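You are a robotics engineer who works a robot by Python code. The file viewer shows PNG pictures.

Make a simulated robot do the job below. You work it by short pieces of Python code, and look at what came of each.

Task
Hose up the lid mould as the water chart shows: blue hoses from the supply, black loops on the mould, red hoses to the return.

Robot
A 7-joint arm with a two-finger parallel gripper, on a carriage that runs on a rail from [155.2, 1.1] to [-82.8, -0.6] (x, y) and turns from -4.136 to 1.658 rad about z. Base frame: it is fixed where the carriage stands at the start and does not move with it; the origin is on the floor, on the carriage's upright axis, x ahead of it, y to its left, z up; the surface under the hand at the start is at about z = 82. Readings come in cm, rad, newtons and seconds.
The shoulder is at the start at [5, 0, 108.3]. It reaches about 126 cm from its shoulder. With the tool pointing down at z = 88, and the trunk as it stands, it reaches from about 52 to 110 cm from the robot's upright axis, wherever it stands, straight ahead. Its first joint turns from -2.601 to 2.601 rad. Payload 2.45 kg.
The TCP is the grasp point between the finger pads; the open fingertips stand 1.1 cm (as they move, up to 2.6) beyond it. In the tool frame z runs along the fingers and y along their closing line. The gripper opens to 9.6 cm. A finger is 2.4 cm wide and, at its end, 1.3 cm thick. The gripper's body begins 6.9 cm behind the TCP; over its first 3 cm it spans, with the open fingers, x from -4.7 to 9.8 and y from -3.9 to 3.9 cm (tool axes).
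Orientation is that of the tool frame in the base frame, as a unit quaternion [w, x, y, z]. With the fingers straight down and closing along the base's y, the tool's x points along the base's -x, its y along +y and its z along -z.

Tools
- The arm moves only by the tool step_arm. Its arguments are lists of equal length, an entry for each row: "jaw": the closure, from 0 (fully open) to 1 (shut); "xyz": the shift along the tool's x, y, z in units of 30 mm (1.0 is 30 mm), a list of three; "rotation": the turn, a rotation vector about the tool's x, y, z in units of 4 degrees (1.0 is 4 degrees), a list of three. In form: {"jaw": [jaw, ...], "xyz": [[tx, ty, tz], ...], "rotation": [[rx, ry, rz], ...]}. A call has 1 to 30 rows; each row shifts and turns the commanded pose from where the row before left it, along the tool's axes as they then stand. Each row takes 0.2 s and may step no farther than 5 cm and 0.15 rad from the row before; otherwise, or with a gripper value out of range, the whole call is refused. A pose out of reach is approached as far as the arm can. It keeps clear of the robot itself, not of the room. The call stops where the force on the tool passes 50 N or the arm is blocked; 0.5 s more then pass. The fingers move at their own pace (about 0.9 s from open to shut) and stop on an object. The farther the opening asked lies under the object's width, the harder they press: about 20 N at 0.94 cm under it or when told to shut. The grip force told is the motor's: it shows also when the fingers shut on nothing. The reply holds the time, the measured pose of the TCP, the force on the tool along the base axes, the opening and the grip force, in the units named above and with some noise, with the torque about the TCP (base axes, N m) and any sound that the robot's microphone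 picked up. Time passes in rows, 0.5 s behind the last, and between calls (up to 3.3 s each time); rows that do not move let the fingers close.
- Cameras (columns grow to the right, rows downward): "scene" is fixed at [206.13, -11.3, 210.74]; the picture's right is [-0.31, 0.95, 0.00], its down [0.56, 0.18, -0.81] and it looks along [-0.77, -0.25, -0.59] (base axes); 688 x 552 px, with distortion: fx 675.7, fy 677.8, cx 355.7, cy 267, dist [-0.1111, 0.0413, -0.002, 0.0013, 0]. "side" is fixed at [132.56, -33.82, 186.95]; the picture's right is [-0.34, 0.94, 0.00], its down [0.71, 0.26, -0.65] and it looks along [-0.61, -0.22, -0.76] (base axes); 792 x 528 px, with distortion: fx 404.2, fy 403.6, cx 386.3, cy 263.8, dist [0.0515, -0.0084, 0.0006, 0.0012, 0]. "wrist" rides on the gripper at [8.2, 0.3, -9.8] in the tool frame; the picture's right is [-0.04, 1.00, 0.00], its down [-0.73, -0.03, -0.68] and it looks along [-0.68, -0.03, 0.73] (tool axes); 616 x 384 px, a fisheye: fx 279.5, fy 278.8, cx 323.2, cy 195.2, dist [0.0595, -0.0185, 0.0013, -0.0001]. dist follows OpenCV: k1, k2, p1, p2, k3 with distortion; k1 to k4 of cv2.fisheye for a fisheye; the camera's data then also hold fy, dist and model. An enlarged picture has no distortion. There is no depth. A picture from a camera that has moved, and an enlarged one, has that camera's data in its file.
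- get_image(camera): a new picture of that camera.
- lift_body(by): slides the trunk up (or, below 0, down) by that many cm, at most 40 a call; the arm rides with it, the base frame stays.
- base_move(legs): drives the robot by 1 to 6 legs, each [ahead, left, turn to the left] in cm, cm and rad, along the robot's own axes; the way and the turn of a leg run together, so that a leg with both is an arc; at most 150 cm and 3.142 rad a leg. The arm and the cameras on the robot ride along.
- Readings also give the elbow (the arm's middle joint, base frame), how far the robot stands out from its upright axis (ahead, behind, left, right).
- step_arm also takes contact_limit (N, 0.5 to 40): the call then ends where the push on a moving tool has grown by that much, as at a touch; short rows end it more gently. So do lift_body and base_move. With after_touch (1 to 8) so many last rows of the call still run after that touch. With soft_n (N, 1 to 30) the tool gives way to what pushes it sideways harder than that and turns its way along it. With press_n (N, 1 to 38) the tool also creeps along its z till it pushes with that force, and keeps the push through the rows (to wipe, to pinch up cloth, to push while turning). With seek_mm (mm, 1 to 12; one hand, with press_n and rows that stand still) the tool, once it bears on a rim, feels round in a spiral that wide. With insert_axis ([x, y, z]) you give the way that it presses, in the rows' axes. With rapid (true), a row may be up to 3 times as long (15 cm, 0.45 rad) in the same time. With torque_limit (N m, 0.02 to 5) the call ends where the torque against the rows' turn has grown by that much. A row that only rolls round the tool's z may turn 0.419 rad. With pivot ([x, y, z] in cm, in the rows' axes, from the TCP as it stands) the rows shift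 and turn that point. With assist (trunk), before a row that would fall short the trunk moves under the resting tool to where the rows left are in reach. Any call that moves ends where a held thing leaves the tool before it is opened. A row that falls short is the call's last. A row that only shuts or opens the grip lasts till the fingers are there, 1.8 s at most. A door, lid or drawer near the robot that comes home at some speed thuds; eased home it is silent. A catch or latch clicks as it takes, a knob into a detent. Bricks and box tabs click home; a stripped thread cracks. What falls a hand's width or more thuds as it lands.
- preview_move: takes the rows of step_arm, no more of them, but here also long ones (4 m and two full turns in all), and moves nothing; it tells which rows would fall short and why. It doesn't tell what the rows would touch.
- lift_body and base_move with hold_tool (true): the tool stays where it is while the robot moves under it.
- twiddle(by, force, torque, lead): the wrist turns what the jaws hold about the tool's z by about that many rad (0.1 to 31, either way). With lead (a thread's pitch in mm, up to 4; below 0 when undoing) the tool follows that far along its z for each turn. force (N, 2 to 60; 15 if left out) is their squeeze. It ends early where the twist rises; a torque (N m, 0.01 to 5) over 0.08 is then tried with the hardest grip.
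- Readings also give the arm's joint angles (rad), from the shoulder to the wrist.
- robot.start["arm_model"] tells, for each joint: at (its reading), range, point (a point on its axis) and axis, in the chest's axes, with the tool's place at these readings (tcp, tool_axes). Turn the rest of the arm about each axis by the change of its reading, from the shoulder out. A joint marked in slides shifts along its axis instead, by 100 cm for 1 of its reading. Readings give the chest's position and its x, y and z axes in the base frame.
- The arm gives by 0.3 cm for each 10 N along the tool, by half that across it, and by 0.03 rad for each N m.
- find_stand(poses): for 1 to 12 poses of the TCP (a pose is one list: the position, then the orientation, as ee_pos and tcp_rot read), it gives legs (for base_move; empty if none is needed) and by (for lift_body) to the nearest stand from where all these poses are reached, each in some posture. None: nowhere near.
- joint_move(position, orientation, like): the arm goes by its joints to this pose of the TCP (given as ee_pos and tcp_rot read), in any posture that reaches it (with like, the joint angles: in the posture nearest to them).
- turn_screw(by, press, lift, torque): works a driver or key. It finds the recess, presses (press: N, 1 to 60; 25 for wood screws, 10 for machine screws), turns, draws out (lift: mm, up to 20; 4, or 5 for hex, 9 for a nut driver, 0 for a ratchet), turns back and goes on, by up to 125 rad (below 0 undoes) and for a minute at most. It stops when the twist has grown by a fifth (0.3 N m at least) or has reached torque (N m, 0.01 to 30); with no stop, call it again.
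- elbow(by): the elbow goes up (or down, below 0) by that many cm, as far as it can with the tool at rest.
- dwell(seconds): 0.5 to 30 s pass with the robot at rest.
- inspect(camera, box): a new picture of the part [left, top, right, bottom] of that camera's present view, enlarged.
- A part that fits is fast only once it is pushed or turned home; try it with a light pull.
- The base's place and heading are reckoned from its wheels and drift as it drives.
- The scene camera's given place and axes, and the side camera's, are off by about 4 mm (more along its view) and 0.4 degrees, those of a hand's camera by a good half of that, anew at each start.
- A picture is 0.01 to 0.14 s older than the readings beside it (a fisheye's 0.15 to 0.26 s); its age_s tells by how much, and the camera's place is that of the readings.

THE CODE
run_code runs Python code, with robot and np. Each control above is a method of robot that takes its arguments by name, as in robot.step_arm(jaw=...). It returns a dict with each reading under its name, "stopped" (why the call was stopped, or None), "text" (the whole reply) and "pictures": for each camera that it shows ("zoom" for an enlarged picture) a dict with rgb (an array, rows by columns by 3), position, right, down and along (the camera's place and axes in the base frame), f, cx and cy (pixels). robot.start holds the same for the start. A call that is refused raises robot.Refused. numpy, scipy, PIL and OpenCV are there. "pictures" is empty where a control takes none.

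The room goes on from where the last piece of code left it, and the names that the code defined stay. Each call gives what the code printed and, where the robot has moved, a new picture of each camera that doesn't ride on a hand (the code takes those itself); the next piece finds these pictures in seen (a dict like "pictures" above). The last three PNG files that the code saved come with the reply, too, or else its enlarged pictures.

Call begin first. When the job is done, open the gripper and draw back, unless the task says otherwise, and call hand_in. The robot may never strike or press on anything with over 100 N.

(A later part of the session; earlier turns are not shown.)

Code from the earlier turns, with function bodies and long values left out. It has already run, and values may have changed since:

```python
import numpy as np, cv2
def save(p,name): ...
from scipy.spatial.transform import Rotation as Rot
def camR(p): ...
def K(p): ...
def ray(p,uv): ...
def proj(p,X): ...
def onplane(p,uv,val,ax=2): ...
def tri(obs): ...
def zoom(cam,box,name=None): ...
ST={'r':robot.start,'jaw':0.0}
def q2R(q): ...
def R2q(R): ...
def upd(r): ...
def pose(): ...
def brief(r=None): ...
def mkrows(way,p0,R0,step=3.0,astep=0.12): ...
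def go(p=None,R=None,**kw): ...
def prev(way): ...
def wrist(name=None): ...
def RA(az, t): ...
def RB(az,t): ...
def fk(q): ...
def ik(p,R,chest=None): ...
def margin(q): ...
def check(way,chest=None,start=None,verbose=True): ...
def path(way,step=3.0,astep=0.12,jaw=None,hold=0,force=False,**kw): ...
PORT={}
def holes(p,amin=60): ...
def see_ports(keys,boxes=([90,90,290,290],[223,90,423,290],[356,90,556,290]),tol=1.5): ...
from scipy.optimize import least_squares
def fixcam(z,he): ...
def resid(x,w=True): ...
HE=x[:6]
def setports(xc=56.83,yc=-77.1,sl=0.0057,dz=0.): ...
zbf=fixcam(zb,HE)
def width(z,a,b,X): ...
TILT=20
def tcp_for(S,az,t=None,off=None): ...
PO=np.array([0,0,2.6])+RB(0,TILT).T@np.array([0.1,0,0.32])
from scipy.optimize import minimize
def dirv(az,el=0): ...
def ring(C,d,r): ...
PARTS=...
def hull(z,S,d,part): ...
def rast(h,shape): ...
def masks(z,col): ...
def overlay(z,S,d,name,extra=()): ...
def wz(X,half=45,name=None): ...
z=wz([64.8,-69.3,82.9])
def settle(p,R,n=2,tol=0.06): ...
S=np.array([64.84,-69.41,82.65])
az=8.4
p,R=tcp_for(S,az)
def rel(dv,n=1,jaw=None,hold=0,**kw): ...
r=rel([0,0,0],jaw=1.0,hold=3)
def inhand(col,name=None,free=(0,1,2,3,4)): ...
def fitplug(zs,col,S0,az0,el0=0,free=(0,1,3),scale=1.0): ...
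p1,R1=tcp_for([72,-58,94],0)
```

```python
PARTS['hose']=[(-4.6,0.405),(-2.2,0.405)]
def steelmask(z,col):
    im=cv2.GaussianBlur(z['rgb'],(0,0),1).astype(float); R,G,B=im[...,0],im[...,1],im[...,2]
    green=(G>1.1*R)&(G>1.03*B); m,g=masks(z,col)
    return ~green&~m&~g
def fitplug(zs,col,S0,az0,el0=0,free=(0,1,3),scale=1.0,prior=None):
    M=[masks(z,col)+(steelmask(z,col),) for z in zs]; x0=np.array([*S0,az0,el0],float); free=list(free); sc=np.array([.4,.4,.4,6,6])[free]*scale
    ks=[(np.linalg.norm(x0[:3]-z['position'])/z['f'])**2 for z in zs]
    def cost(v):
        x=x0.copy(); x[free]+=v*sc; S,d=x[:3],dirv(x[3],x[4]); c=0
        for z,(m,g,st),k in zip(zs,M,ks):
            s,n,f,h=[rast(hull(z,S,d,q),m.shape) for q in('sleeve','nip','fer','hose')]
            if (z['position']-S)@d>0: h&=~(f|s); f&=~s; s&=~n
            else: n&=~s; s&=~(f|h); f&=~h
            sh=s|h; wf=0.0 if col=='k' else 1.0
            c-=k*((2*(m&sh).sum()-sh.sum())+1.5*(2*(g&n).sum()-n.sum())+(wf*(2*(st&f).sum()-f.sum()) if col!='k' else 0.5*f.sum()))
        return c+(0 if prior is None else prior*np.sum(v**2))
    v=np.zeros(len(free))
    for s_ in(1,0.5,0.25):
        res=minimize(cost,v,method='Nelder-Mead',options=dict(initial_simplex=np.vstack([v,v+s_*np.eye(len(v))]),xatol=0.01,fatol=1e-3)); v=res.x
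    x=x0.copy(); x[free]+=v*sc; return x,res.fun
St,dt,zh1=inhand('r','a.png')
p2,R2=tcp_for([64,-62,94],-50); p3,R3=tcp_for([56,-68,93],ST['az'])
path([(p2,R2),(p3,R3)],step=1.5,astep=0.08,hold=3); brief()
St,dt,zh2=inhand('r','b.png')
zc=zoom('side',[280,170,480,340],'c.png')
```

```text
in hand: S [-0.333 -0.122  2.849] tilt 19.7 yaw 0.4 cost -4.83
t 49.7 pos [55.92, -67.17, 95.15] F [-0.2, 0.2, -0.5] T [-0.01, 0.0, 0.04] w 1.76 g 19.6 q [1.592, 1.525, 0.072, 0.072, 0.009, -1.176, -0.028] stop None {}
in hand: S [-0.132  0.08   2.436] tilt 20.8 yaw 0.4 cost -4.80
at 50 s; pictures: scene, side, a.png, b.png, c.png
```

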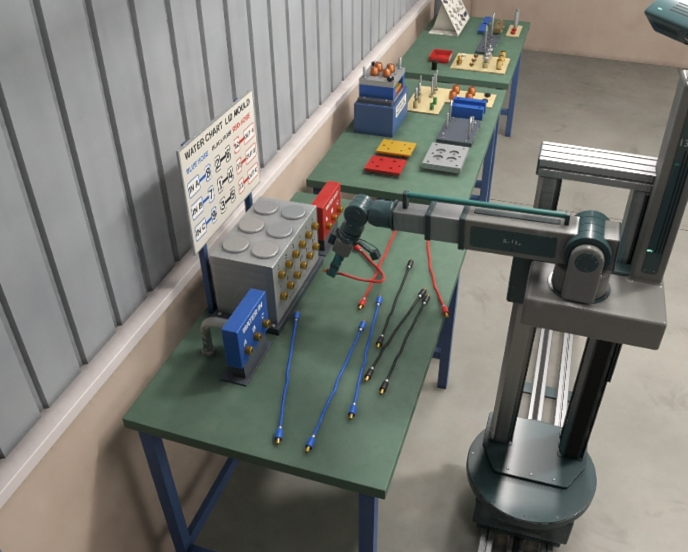

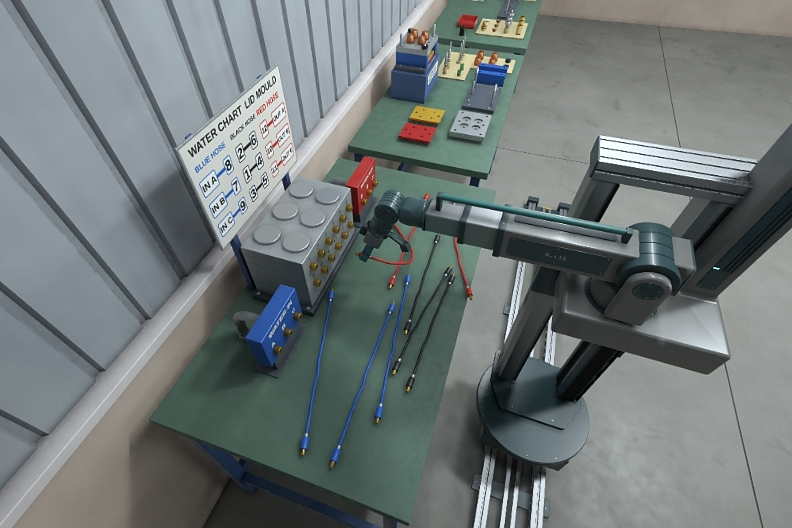

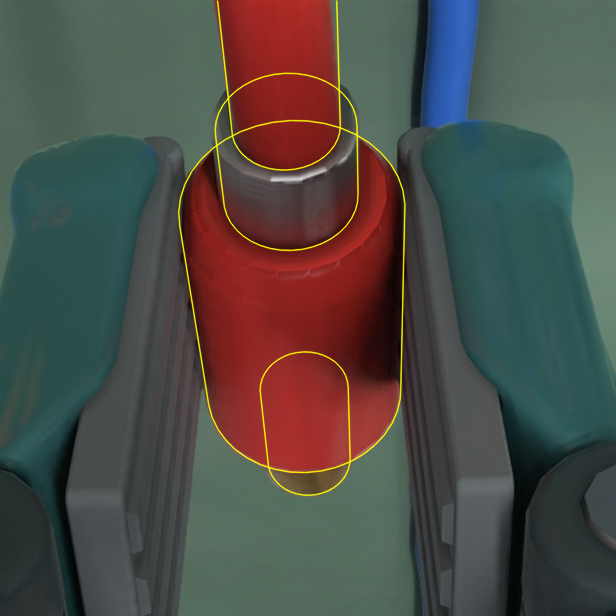

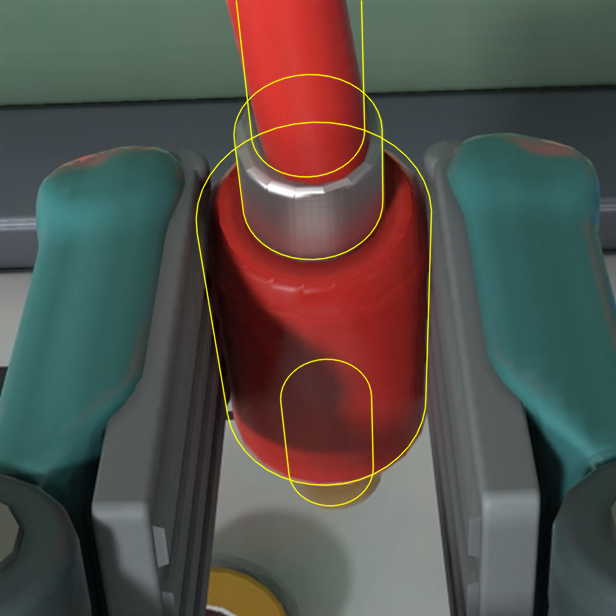

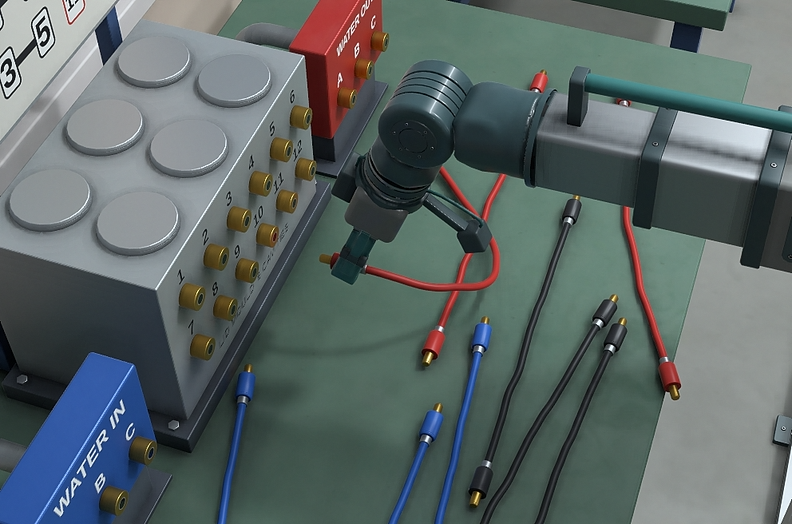

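```python
def wrist(name=None):
    r=robot.get_image(camera='wrist'); p=r['pictures']['wrist']; ST['img']=r
    if name: save(p,name)
    return p
r=robot.get_image(camera='wrist'); print(r.keys()); print(r.get('ee_pos'),ST['r']['ee_pos'],r['pictures']['wrist']['position'])
for i in range(3):
    r=upd(robot.dwell(seconds=0.5)); w=wrist(); p,R=pose(); print(p,w['position'],R.T@(w['position']-p),R.T@w['along'],R.T@w['right'])
```

```text
dict_keys(['stopped', 'text', 'taken', 'pictures'])
None [55.92, -67.17, 95.15] [ 56.19 -56.14 101.39]
[ 55.92 -67.17  95.15] [ 56.18 -56.14 101.39] [ 8.211  0.29  -9.652] [-0.679 -0.023  0.734] [-0.036  0.999 -0.002]
[ 55.92 -67.17  95.15] [ 56.18 -56.14 101.39] [ 8.222  0.315 -9.642] [-0.679 -0.025  0.733] [-0.037  0.999 -0.001]
[ 55.92 -67.17  95.15] [ 56.18 -56.14 101.39] [ 8.222  0.315 -9.642] [-0.679 -0.025  0.733] [-0.037  0.999 -0.001]
at 51 s; pictures: scene, side
```

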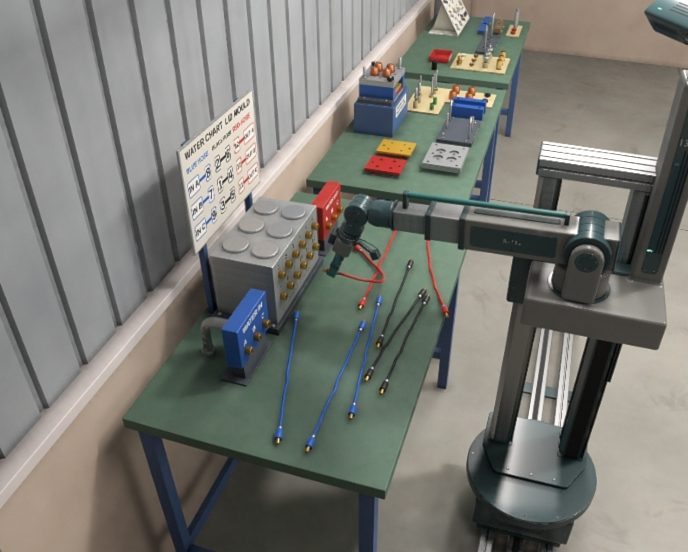

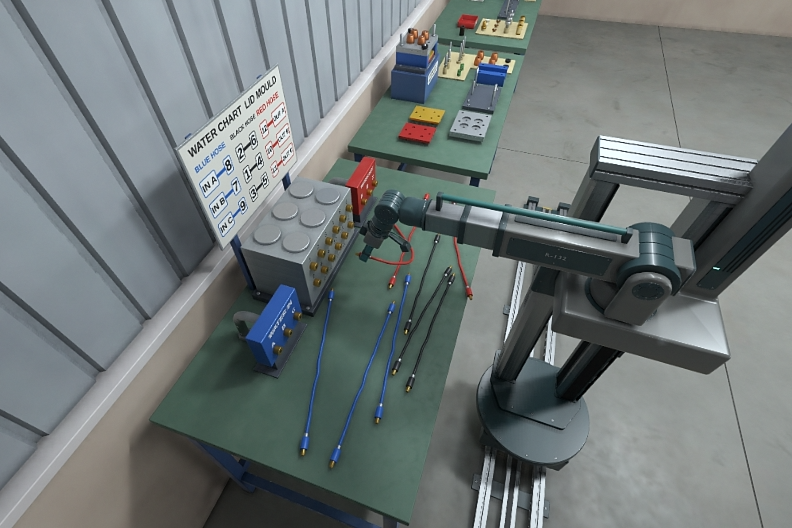

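```python
CT=np.array([[-0.0391,0.9992,-0.0001],[-0.7341,-0.0287,-0.6784],[-0.6779,-0.0264,0.7347]]); CP=np.array([8.2,0.3,-9.75])
CT=Rot.from_matrix(CT).as_matrix()
def tcpcam(w):
    R=Rot.from_matrix(camR(w).T@CT).as_matrix(); return np.array(w['position'])-R@CP,R
def wz(X,half=45,name=None,tool=False):
    w=wrist(); pc,Rc=tcpcam(w)
    if tool: X=pc+Rc@np.array(X)
    u=proj(fixcam(w,HE),X); u=np.clip(u,[half,half],[615-half,383-half]); z0=zoom('wrist',[u[0]-half,u[1]-half,u[0]+half,u[1]+half],name); z=fixcam(z0,HE); z['tcp']=tcpcam(z0); return z
DT0=RB(0,TILT).T@np.array([1.,0,0])
def inhand(col,name=None,free=(0,1,2,3,4),z=None,St0=None,dt0=None,prior=0.01):
    St0=PO if St0 is None else St0; dt0=DT0 if dt0 is None else dt0
    if z is None: z=wz(St0,half=48,tool=True)
    p,R=z['tcp']; S=p+R@St0; d=R@dt0
    x,c=fitplug([z],col,S,np.degrees(np.arctan2(d[1],d[0])),np.degrees(np.arcsin(d[2])),free=free,scale=0.5,prior=prior)
    overlay(z,x[:3],dirv(x[3],x[4]),name); St=R.T@(x[:3]-p); dt=R.T@dirv(x[3],x[4])
    print('in hand: S',St,'tilt %.1f yaw %.1f'%(np.degrees(np.arctan2(dt[2],-dt[0])),np.degrees(np.arcsin(dt[1]))),'cost %.2f'%c); return St,dt,z
St,dt,zh2=inhand('r')
PO=np.array([-0.2,0,2.6])
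def port_pose(k,gap,St,dt=None):
    d=dirv(ST['az']); R=RB(ST['az'],TILT)
    if dt is not None:
        d1=R@dt; R=Rot.from_rotvec(np.cross(d1,d)).as_matrix()@R
    return PORT[k]-d*(2.8+gap)-R@St,R
p,R=port_pose(10,2.2,St); go(p,R,step=1.5,hold=4); brief()
z=wz(PORT[10]+[0,3.3,0],half=62); St,dt,_=inhand('r','a.png',z=z)
print(holes(z,300))
for hx,hy,dia in holes(z,300): print(onplane(z,(hx,hy),PORT[10][1],1),PORT[10])
pc,Rc=z['tcp']; print('tip',pc+Rc@(St+2.8*dt),pc,pose()[0])
zs=zoom('side',[320,205,380,265],'b.png')
```

```text
in hand: S [-0.279  0.033  2.54 ] tilt 20.3 yaw 0.6 cost -4.94
t 52.7 pos [54.12, -70.97, 94.02] F [1.0, 0.3, -0.7] T [-0.03, 0.0, 0.01] w 1.76 g 20.1 q [1.62, 1.511, 0.091, 0.091, 0.019, -1.162, -0.058] stop None {}
in hand: S [-0.329  0.027  2.651] tilt 16.6 yaw 0.7 cost -4.98
[(np.float64(320.594964184936), np.float64(438.00065118298244), 81.32583618164062)]
[ 54.319 -77.115  91.828] [ 54.23  -77.115  91.85 ]
tip [ 54.313 -75.119  91.738] [ 54.229 -71.102  93.937] [ 54.12 -70.97  94.02]
at 53 s; pictures: scene, side, a.png, b.png
```

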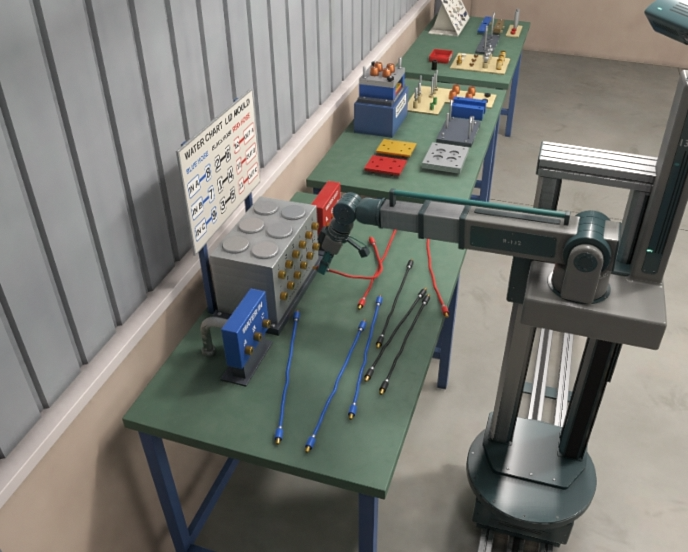

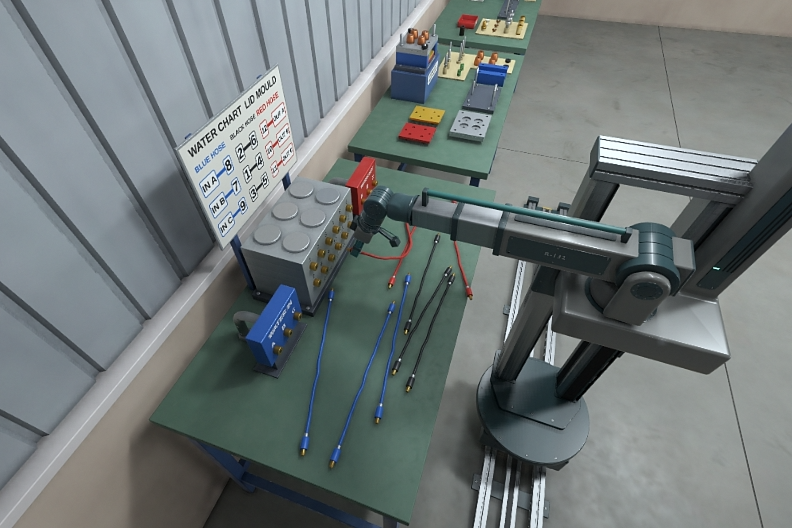

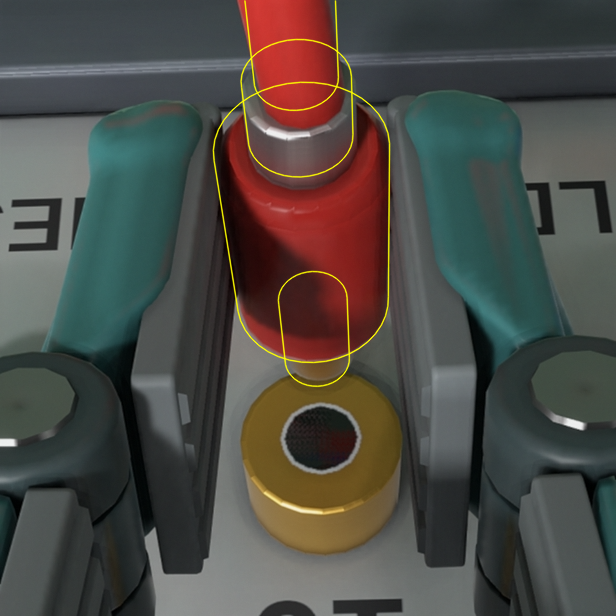

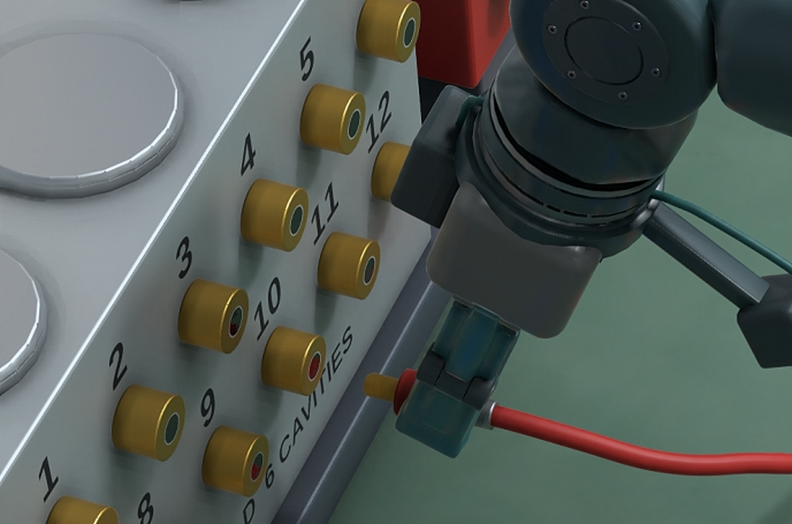

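```python
St=np.array([-0.26,0.03,2.55]); dt=DT0.copy(); D=dirv(ST['az'])
def depth(k): p,R=pose(); e=p+R@(St+2.8*dt)-PORT[k]; return round(float(e@D),2),np.round(e-(e@D)*D,2)
rel(D*1.5+[0,0,0.05],n=2,hold=1); print(depth(10))
r=rel(D*2.2,n=15,contact_limit=5); print(r['text']); print(depth(10))
zs=zoom('side',[320,215,365,260],'b.png'); z=wz(PO,half=62,tool=True,name='a.png')
```

```text
(-0.66, array([ 0.08,  0.  , -0.09]))
STOPPED stopped in row 10: the force on the tool changed by as much as was asked; the commanded pose now lies on the row's line, as far along as the tool got
clock: 56.2
ee_pos: [54.32, -73.61, 94.17]
tcp_rot: [0.122, 0.694, 0.698, -0.123]
contact_force: [-0.9, -0.7, 0.9]
torque: [-0.07, 0.02, -0.01]
gripper_width: 1.76
grasp_force: 19.8
joint angles: [1.616, 1.517, 0.103, 0.103, 0.014, -1.169, -0.052]
elbow: [54.93, -56.1, 114.75]
joints allow a turn about the tool's z of: [2.967, -2.967]
trunk travel left (down, up): [-68.6, 2.4]
robot x, y, heading: [51.82, 0.6, 0.006]
stands out: [124.2, 155.9, 26.2, 76.0]
chest position: [52.07, 0.25, 118.1]
chest axes: [[1.0, 0.0032, 0.0], [-0.0032, 1.0, 0.0001], [0.0, -0.0001, 1.0]]
stopped in row 10: the force on the tool changed by as much as was asked; the commanded pose now lies on the row's line, as far along as the tool got
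(0.41, array([0.13, 0.  , 0.01]))
at 56 s; pictures: scene, side, b.png, a.png
```

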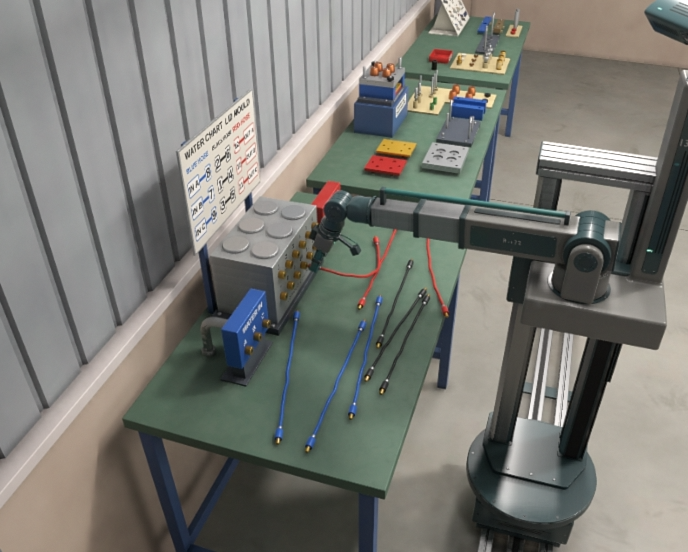

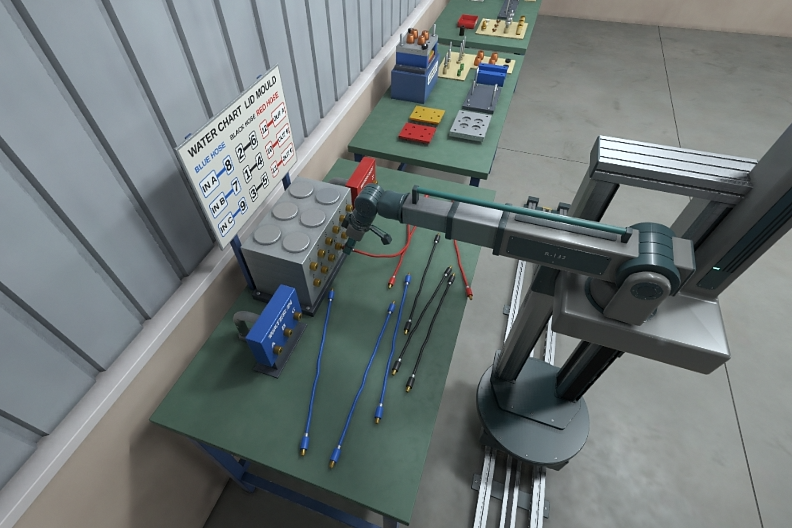

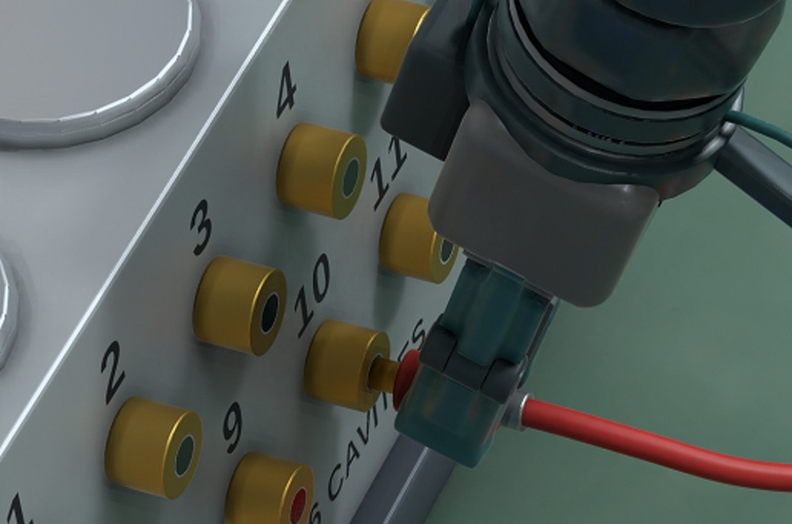

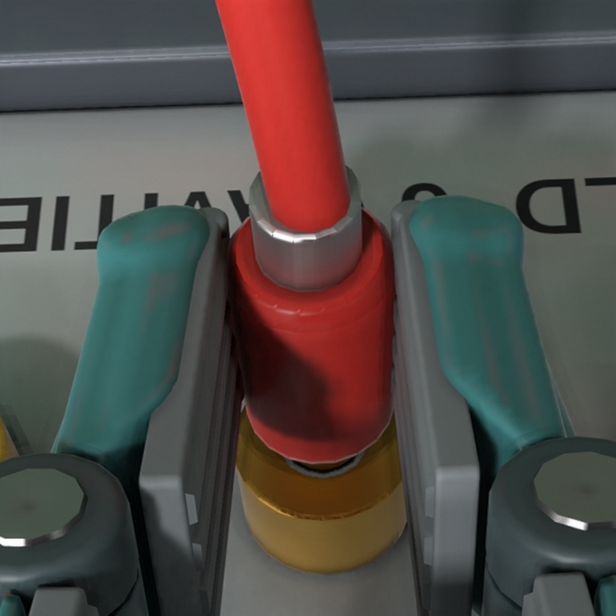

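```python
def extra(r): return [l for l in r['text'].split('\n') if not l.startswith(('clock','ee_pos','tcp_rot','contact_force','torque','gripper_w','grasp_f','joint','elbow','trunk','robot x','stands','chest','mean force'))]
for i in range(10):
    r=rel(D*0.15,hold=2); print(depth(10),r['mean force'],r['torque'],r['gripper_width'],extra(r))
    if r['mean force'][1]>16 or any('click' in l for l in extra(r)): break
zs=zoom('side',[320,215,365,260],'b.png'); z=wz(PO,half=62,tool=True,name='a.png')
```

```text
(0.41, array([0.14, 0.  , 0.02])) [-2.31, 0.75, 0.48] [-0.02, 0.07, -0.06] 1.76 []
(0.41, array([0.13, 0.  , 0.02])) [-2.45, 3.76, 0.1] [0.06, 0.01, -0.04] 1.76 []
(0.62, array([-0.01, -0.  , -0.11])) [-2.89, 4.27, 1.37] [-0.03, 0.08, -0.1] 1.76 []
(0.64, array([-0.07, -0.  ,  0.04])) [-2.22, 4.44, 0.18] [0.08, 0.05, -0.09] 1.76 []
(0.65, array([0.  , 0.  , 0.13])) [-2.64, 6.41, -0.67] [0.16, 0.07, -0.05] 1.76 []
(0.76, array([-0.08, -0.  , -0.2 ])) [-2.18, 8.64, -0.94] [0.18, 0.04, -0.04] 1.76 []
(0.79, array([-0.09, -0.  , -0.19])) [-1.71, 10.42, 1.11] [0.16, 0.01, -0.04] 1.76 []
(0.89, array([ 0.  ,  0.  , -0.13])) [-1.52, 13.18, 1.23] [0.22, 0.0, -0.05] 1.76 []
(0.92, array([ 0.  ,  0.  , -0.12])) [-1.32, 14.77, -0.49] [0.29, 0.01, -0.02] 1.76 []
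(1.2, array([0.04, 0.  , 0.04])) [-1.45, 13.41, 0.69] [0.19, 0.03, -0.01] 1.76 ['heard: snap']
at 63 s; pictures: scene, side, b.png, a.png
```

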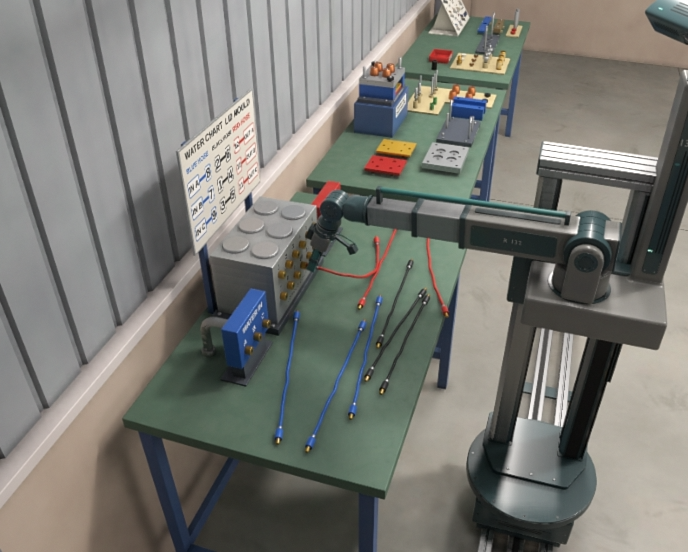

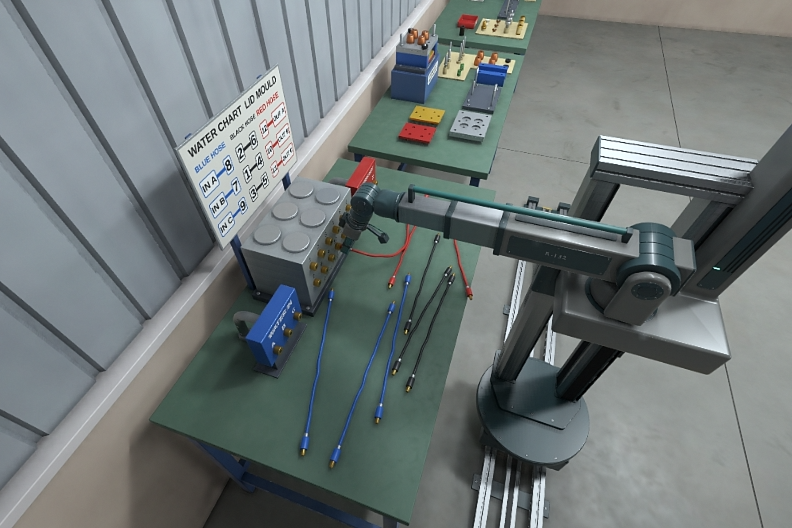

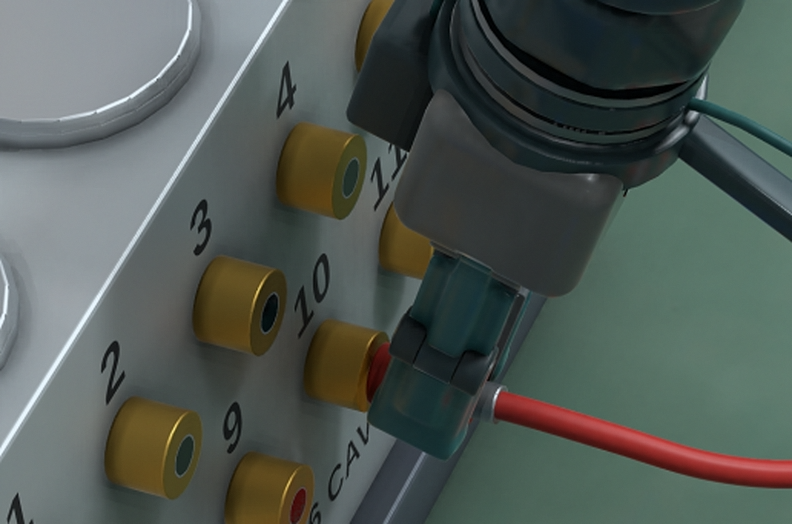

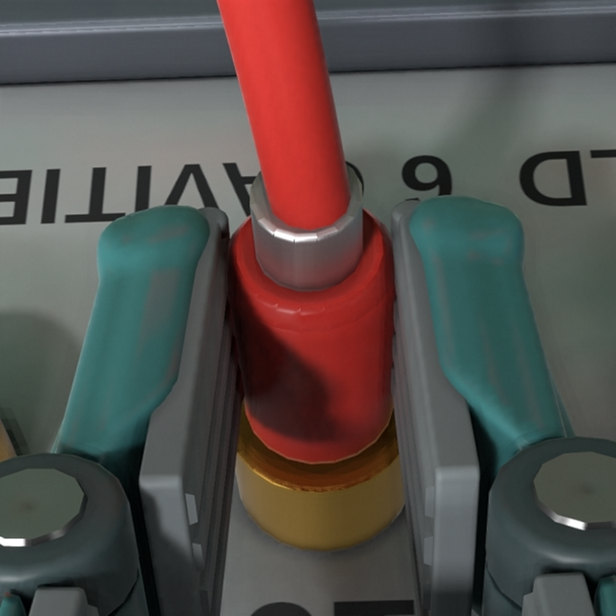

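```python
for i in range(2):
    r=rel(D*0.12,hold=2); print(depth(10),r['mean force'],r['torque'],extra(r))
    if r['mean force'][1]>18: break
for i in range(12):
    r=rel(-D*0.12,hold=2); print(depth(10),r['mean force'],r['torque'],extra(r))
    if r['mean force'][1]<-4: break
zs=zoom('side',[320,215,365,260],'b.png'); z=wz(PO,half=62,tool=True,name='a.png')
```

```text
(1.29, array([ 0.04,  0.  , -0.08])) [-1.3, 12.3, -0.78] [0.24, 0.0, 0.02] []
(1.29, array([ 0.06,  0.  , -0.08])) [-1.42, 15.14, 0.44] [0.2, 0.03, 0.01] []
(1.3, array([ 0.06,  0.  , -0.08])) [-0.55, 13.33, 1.25] [0.23, 0.04, -0.01] []
(1.3, array([ 0.04,  0.  , -0.08])) [-1.38, 10.94, -1.1] [0.25, -0.01, -0.02] []
(1.29, array([ 0.04,  0.  , -0.09])) [-1.22, 9.19, 1.32] [0.2, 0.05, -0.01] []
(1.3, array([ 0.04,  0.  , -0.08])) [-0.7, 6.87, 1.74] [0.16, 0.05, -0.05] []
(1.3, array([ 0.04,  0.  , -0.08])) [-1.39, 3.13, 2.09] [0.08, 0.05, -0.01] []
(1.29, array([ 0.05,  0.  , -0.07])) [-0.34, 0.95, 0.26] [0.06, 0.03, -0.03] []
(1.3, array([ 0.04,  0.  , -0.07])) [0.17, -2.01, -0.21] [-0.02, -0.03, -0.01] []
(1.36, array([-0.13, -0.  , -0.02])) [-0.47, -4.8, 0.68] [-0.1, -0.02, 0.01] []
at 70 s; pictures: scene, side, b.png, a.png
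```

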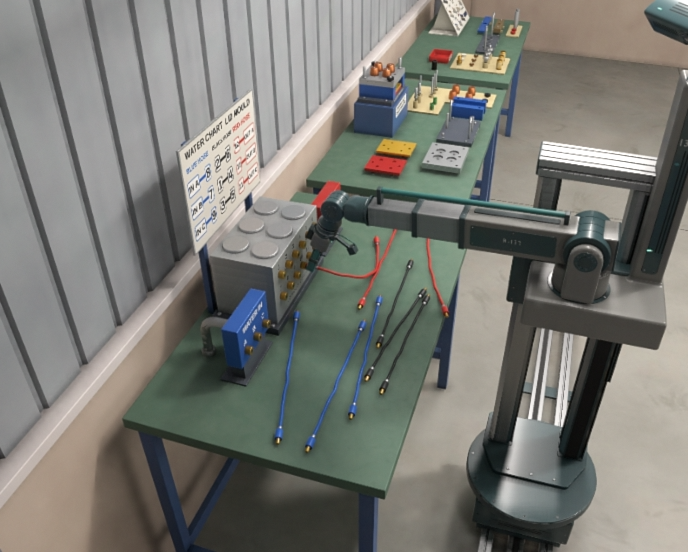

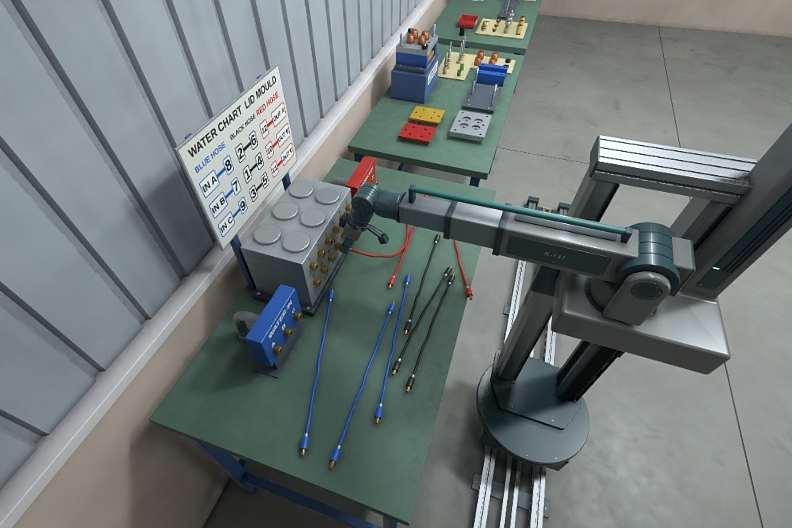

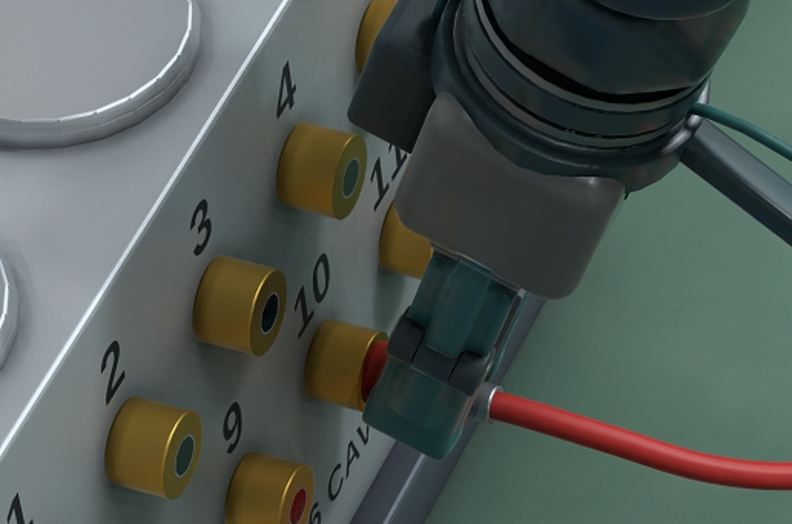

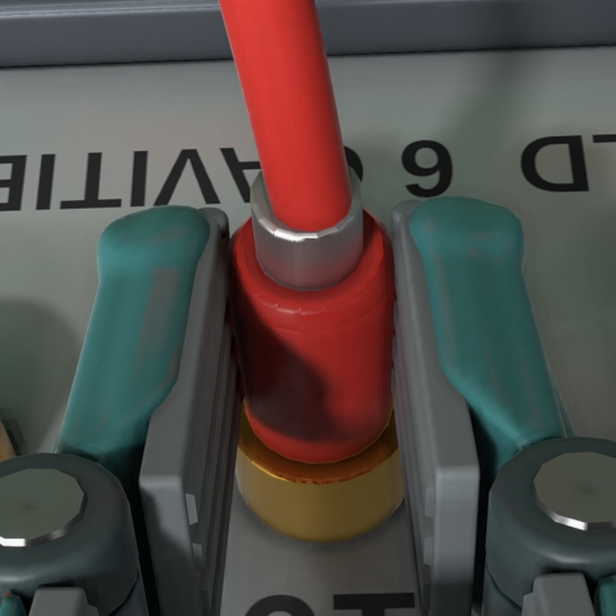

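```python
rel(D*0.22,hold=1); r=rel([0,0,0],jaw=0.70,hold=1); brief()
rel([0,2.5,4],n=3); rel([0,4,4],n=3,hold=1); brief()
go([58,-62,108],RB(-110,5),hold=3); w=wrist('a.png')
zc=zoom('side',[300,170,480,320],'b.png'); zd=zoom('scene',[290,190,440,340],'c.png')
```

```text
t 71.7 pos [54.07, -74.55, 94.13] F [-0.6, 0.1, -0.7] T [-0.01, 0.01, -0.02] w 2.88 g 0.2 q [1.616, 1.517, 0.108, 0.108, 0.016, -1.168, -0.052] stop None {}
t 74.0 pos [54.21, -67.96, 102.02] F [-0.3, -1.2, 1.1] T [-0.03, 0.02, -0.01] w 2.88 g 0.0 q [1.62, 1.642, 0.075, 0.075, 0.016, -1.293, -0.054] stop None {}
at 76 s; pictures: scene, side, a.png, b.png, c.png
```

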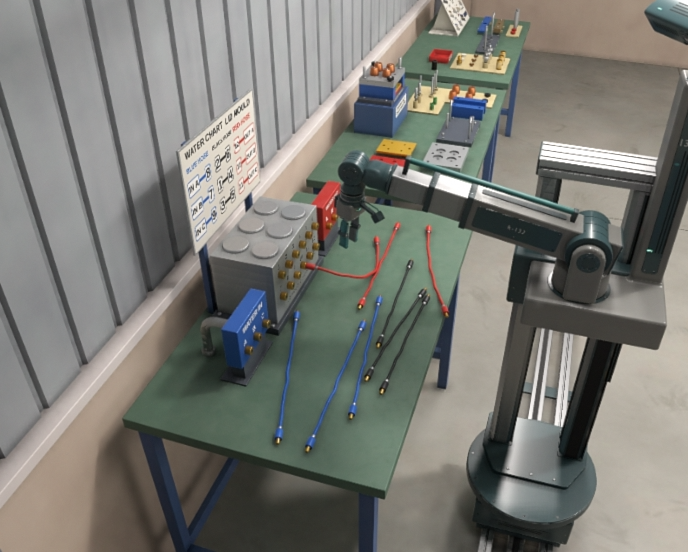

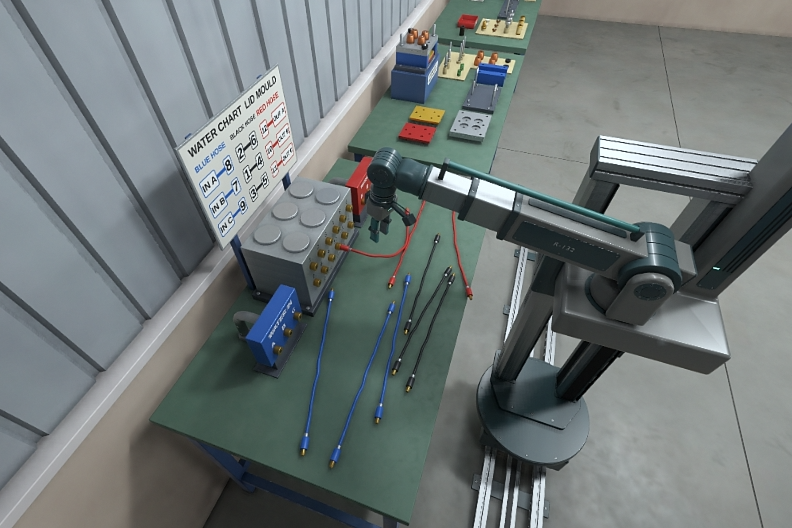

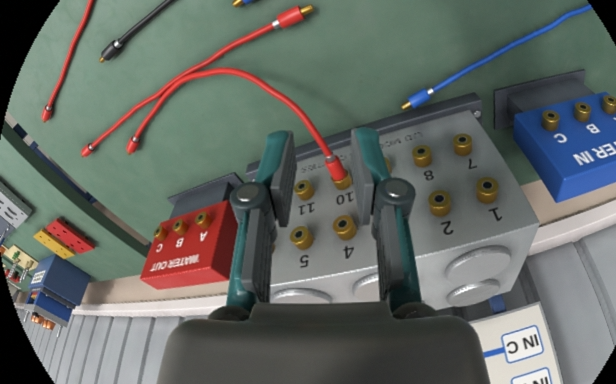

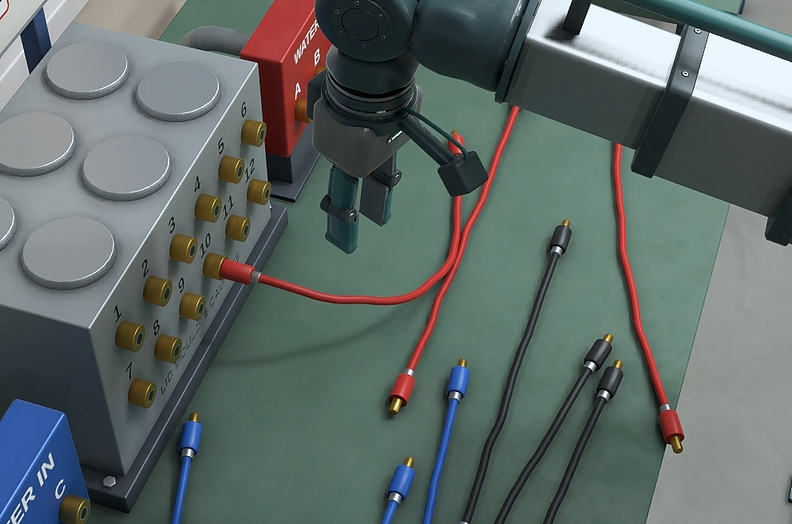

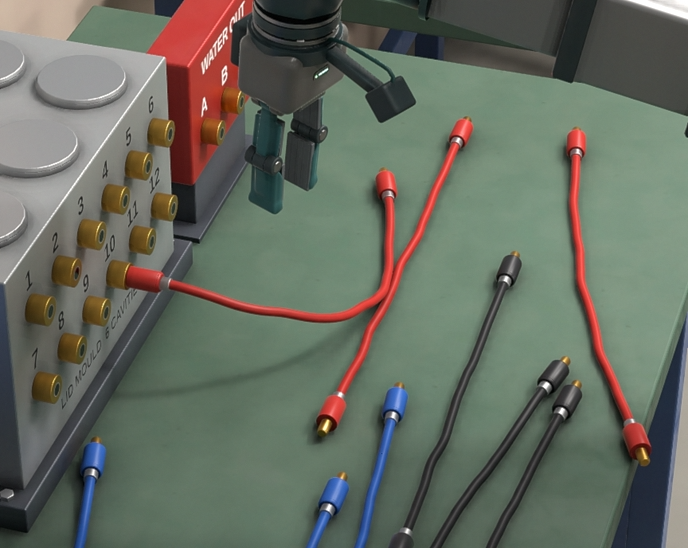

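```python
def drive(xt):
    x=ST['r']['chest position'][0]; r=upd(robot.base_move(legs=[[float(xt-x),0,0]])); print(r['robot x, y, heading'],r['chest position'],r['stopped'],extra(r))
def see_ports(boxes=([130,90,330,290],[316,90,516,290]),tol=1.8):
    res={}
    for b in boxes:
        z=fixcam(zoom('wrist',b),HE); z_={a:v for a,v in z.items() if a!='rgb'}
        for hx,hy,dia in holes(z,200):
            X=onplane(z,(hx,hy),ST['pm'][1],1)
            k=min(PORT,key=lambda k:np.linalg.norm(X-PORT[k]))
            dd=dia/z['f']*((PORT[k]-z['position'])@z['along'])
            if np.linalg.norm(X-PORT[k])<tol and k not in res and 1.0<dd<1.6: res[k]=(z_,(hx,hy),dia)
    return res
def reloc(obs):
    pm0=np.array(ST['pm'])
    def f(x):
        setports(*x[:4]); V=x[4:].reshape(-1,6); out=[]
        for o,v in zip(obs,V):
            for k,(z,uv,d) in o.items():
                z2=fixcam(z,v); c=camR(z2)@(PORT[k]-z2['position'])
                out+=list((c[:2]-c[2]*np.array([(uv[0]-z['cx'])/z['f'],(uv[1]-z['cy'])/z['f']]))/0.025)
        return np.r_[out,(x[:4]-[*pm0[:3],0])/[1,.4,.006,.06],(V/[.07,.07,.07,.001,.001,.001]).ravel()]
    s=least_squares(f,np.r_[pm0,np.zeros(6*len(obs))],loss='soft_l1',x_scale='jac'); rr=f(s.x)
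    print('ports',[list(o) for o in obs],'pm',np.array(ST['pm']),'was',pm0,'rms %.2f'%np.sqrt(np.mean(rr**2)))
drive(12)
obs=[]
for p,R in [([30,-66,100],RB(-90,22)),([42,-67,103],RB(-90,20))]:
    go(p,R,hold=4); obs.append(see_ports())
reloc(obs)
print(onplane(zd,(386,183),82.9),onplane(zd,(390,230),82.6))
```

```text
[12.35, 0.12, 0.006] [12.09, 0.28, 118.03] None []
ports [['OC', 11, 12, 'OA', 6], ['OA', 'OB', 'OC', 9, 11, 12, 3, 4, 6]] pm [ 56.851 -77.067   0.008  -0.009] was [ 56.83  -77.1     0.006   0.   ] rms 0.27
[ 21.657 -63.493  82.9  ] [ 28.49  -61.085  82.6  ]
at 82 s; pictures: scene, side, 173_zoom.png, 175_zoom.png, 176_zoom.png
```

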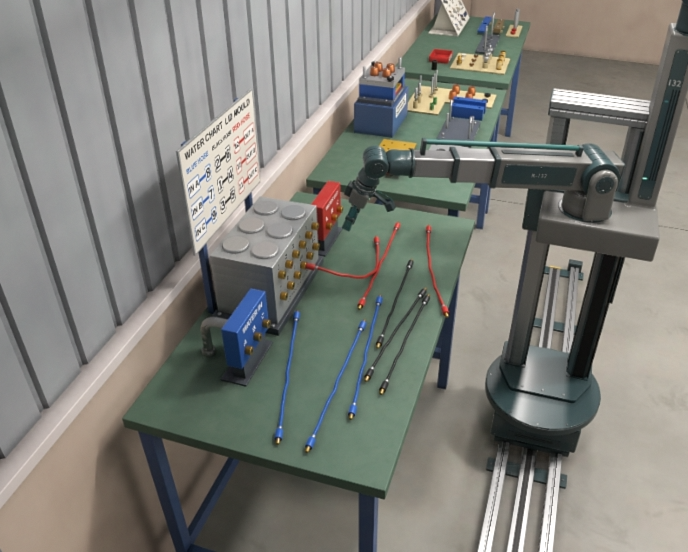

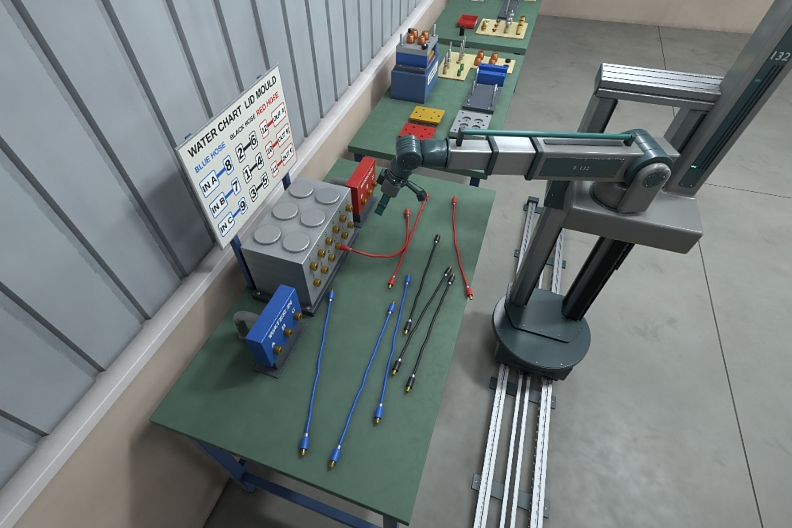

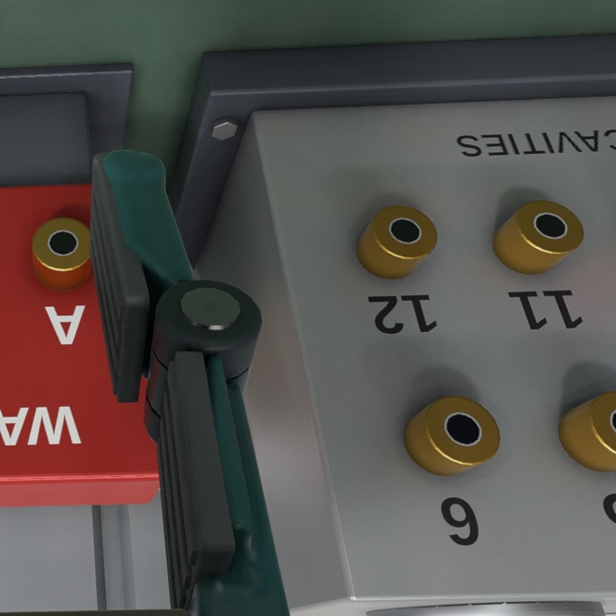

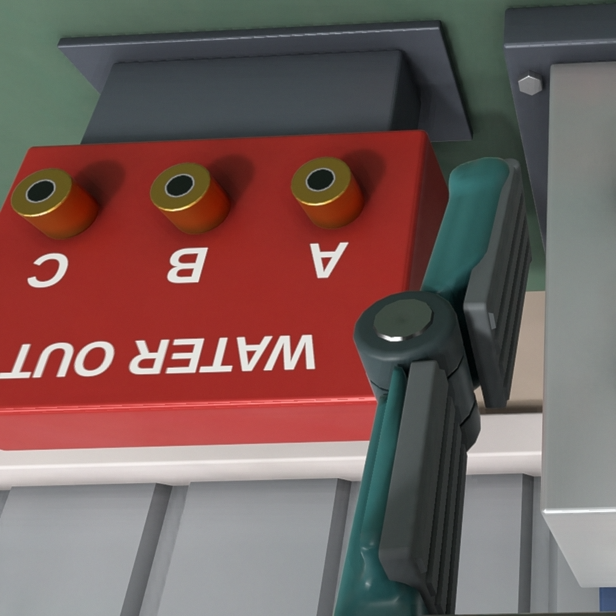

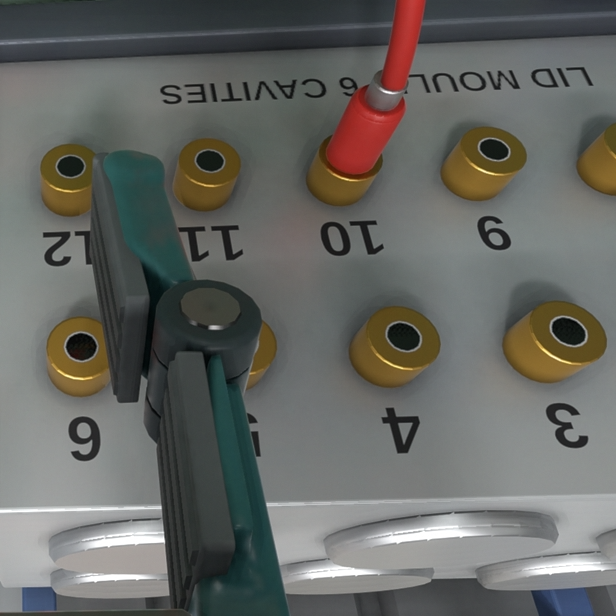

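```python
def small(z,k=4):
    z=dict(z); z['rgb']=cv2.resize(z['rgb'],None,fx=1/k,fy=1/k,interpolation=cv2.INTER_AREA); z['f']/=k; z['cx']=(z['cx']+.5)/k-.5; z['cy']=(z['cy']+.5)/k-.5; return z
def coarse(z,col,S0,az0,span=2.5,aspan=25):
    zs=small(z,3); m,g=masks(zs,col); best=(-1e9,)
    for dx in np.arange(-span,span+.01,0.5):
        for dy in np.arange(-span,span+.01,0.5):
            for da in np.linspace(-aspan,aspan,5):
                S=np.array(S0)+[dx,dy,0]; d=dirv(az0+da); s=rast(hull(zs,S,d,'sleeve'),m.shape); n=rast(hull(zs,S,d,'nip'),m.shape)&~s
                c=2*(m&s).sum()-s.sum()+2*(2*(g&n).sum()-n.sum())
                if c>best[0]: best=(c,S,az0+da)
    return best[1],best[2]
ZT=82.7
def locate(col,S0,az0,side=1,h=6,via=(),jaw=0.62,two=True):
    S0=np.array([S0[0],S0[1],S0[2] if len(S0)>2 else ZT]); zs=[]
    if two:
        p,R=tcp_for(S0+[0,0,h+5],az0+35*side); p=p+dirv(az0+35*side)*3
        path(list(via)+[(p,R)],jaw=jaw,hold=3); via=()
        z=wz(S0,half=55); S0,az0=coarse(z,col,S0,az0); x,_=fitplug([z],col,S0,az0); S0,az0=x[:3],x[3]; zs.append(z)
    p,R=tcp_for(S0+[0,0,h],az0); path(list(via)+[(p,R)],jaw=jaw,hold=4)
    z=wz(S0,half=50); zs.append(z)
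    if not two: S0,az0=coarse(z,col,S0,az0)
    x,c=fitplug([z],col,S0,az0); print('flat',x,'%.2f'%c)
    if two:
        x5,c=fitplug(zs,col,x[:3],x[3],free=(0,1,2,3,4),prior=0.01); print('free',x5,'%.2f'%c)
    else: x5=x
    save(np.hstack([overlay(z_,x5[:3],dirv(x5[3],x5[4]),None) for z_ in zs]),'a.png'); return x,x5
x,x5=locate('r',[21.5,-64],-162,side=1)
```

```text
flat [  21.671  -64.618   82.7   -158.033    0.   ] -9.98
free [  21.724  -64.559   82.661 -158.769   -2.647] -18.80
at 86 s; pictures: scene, side, a.png
```

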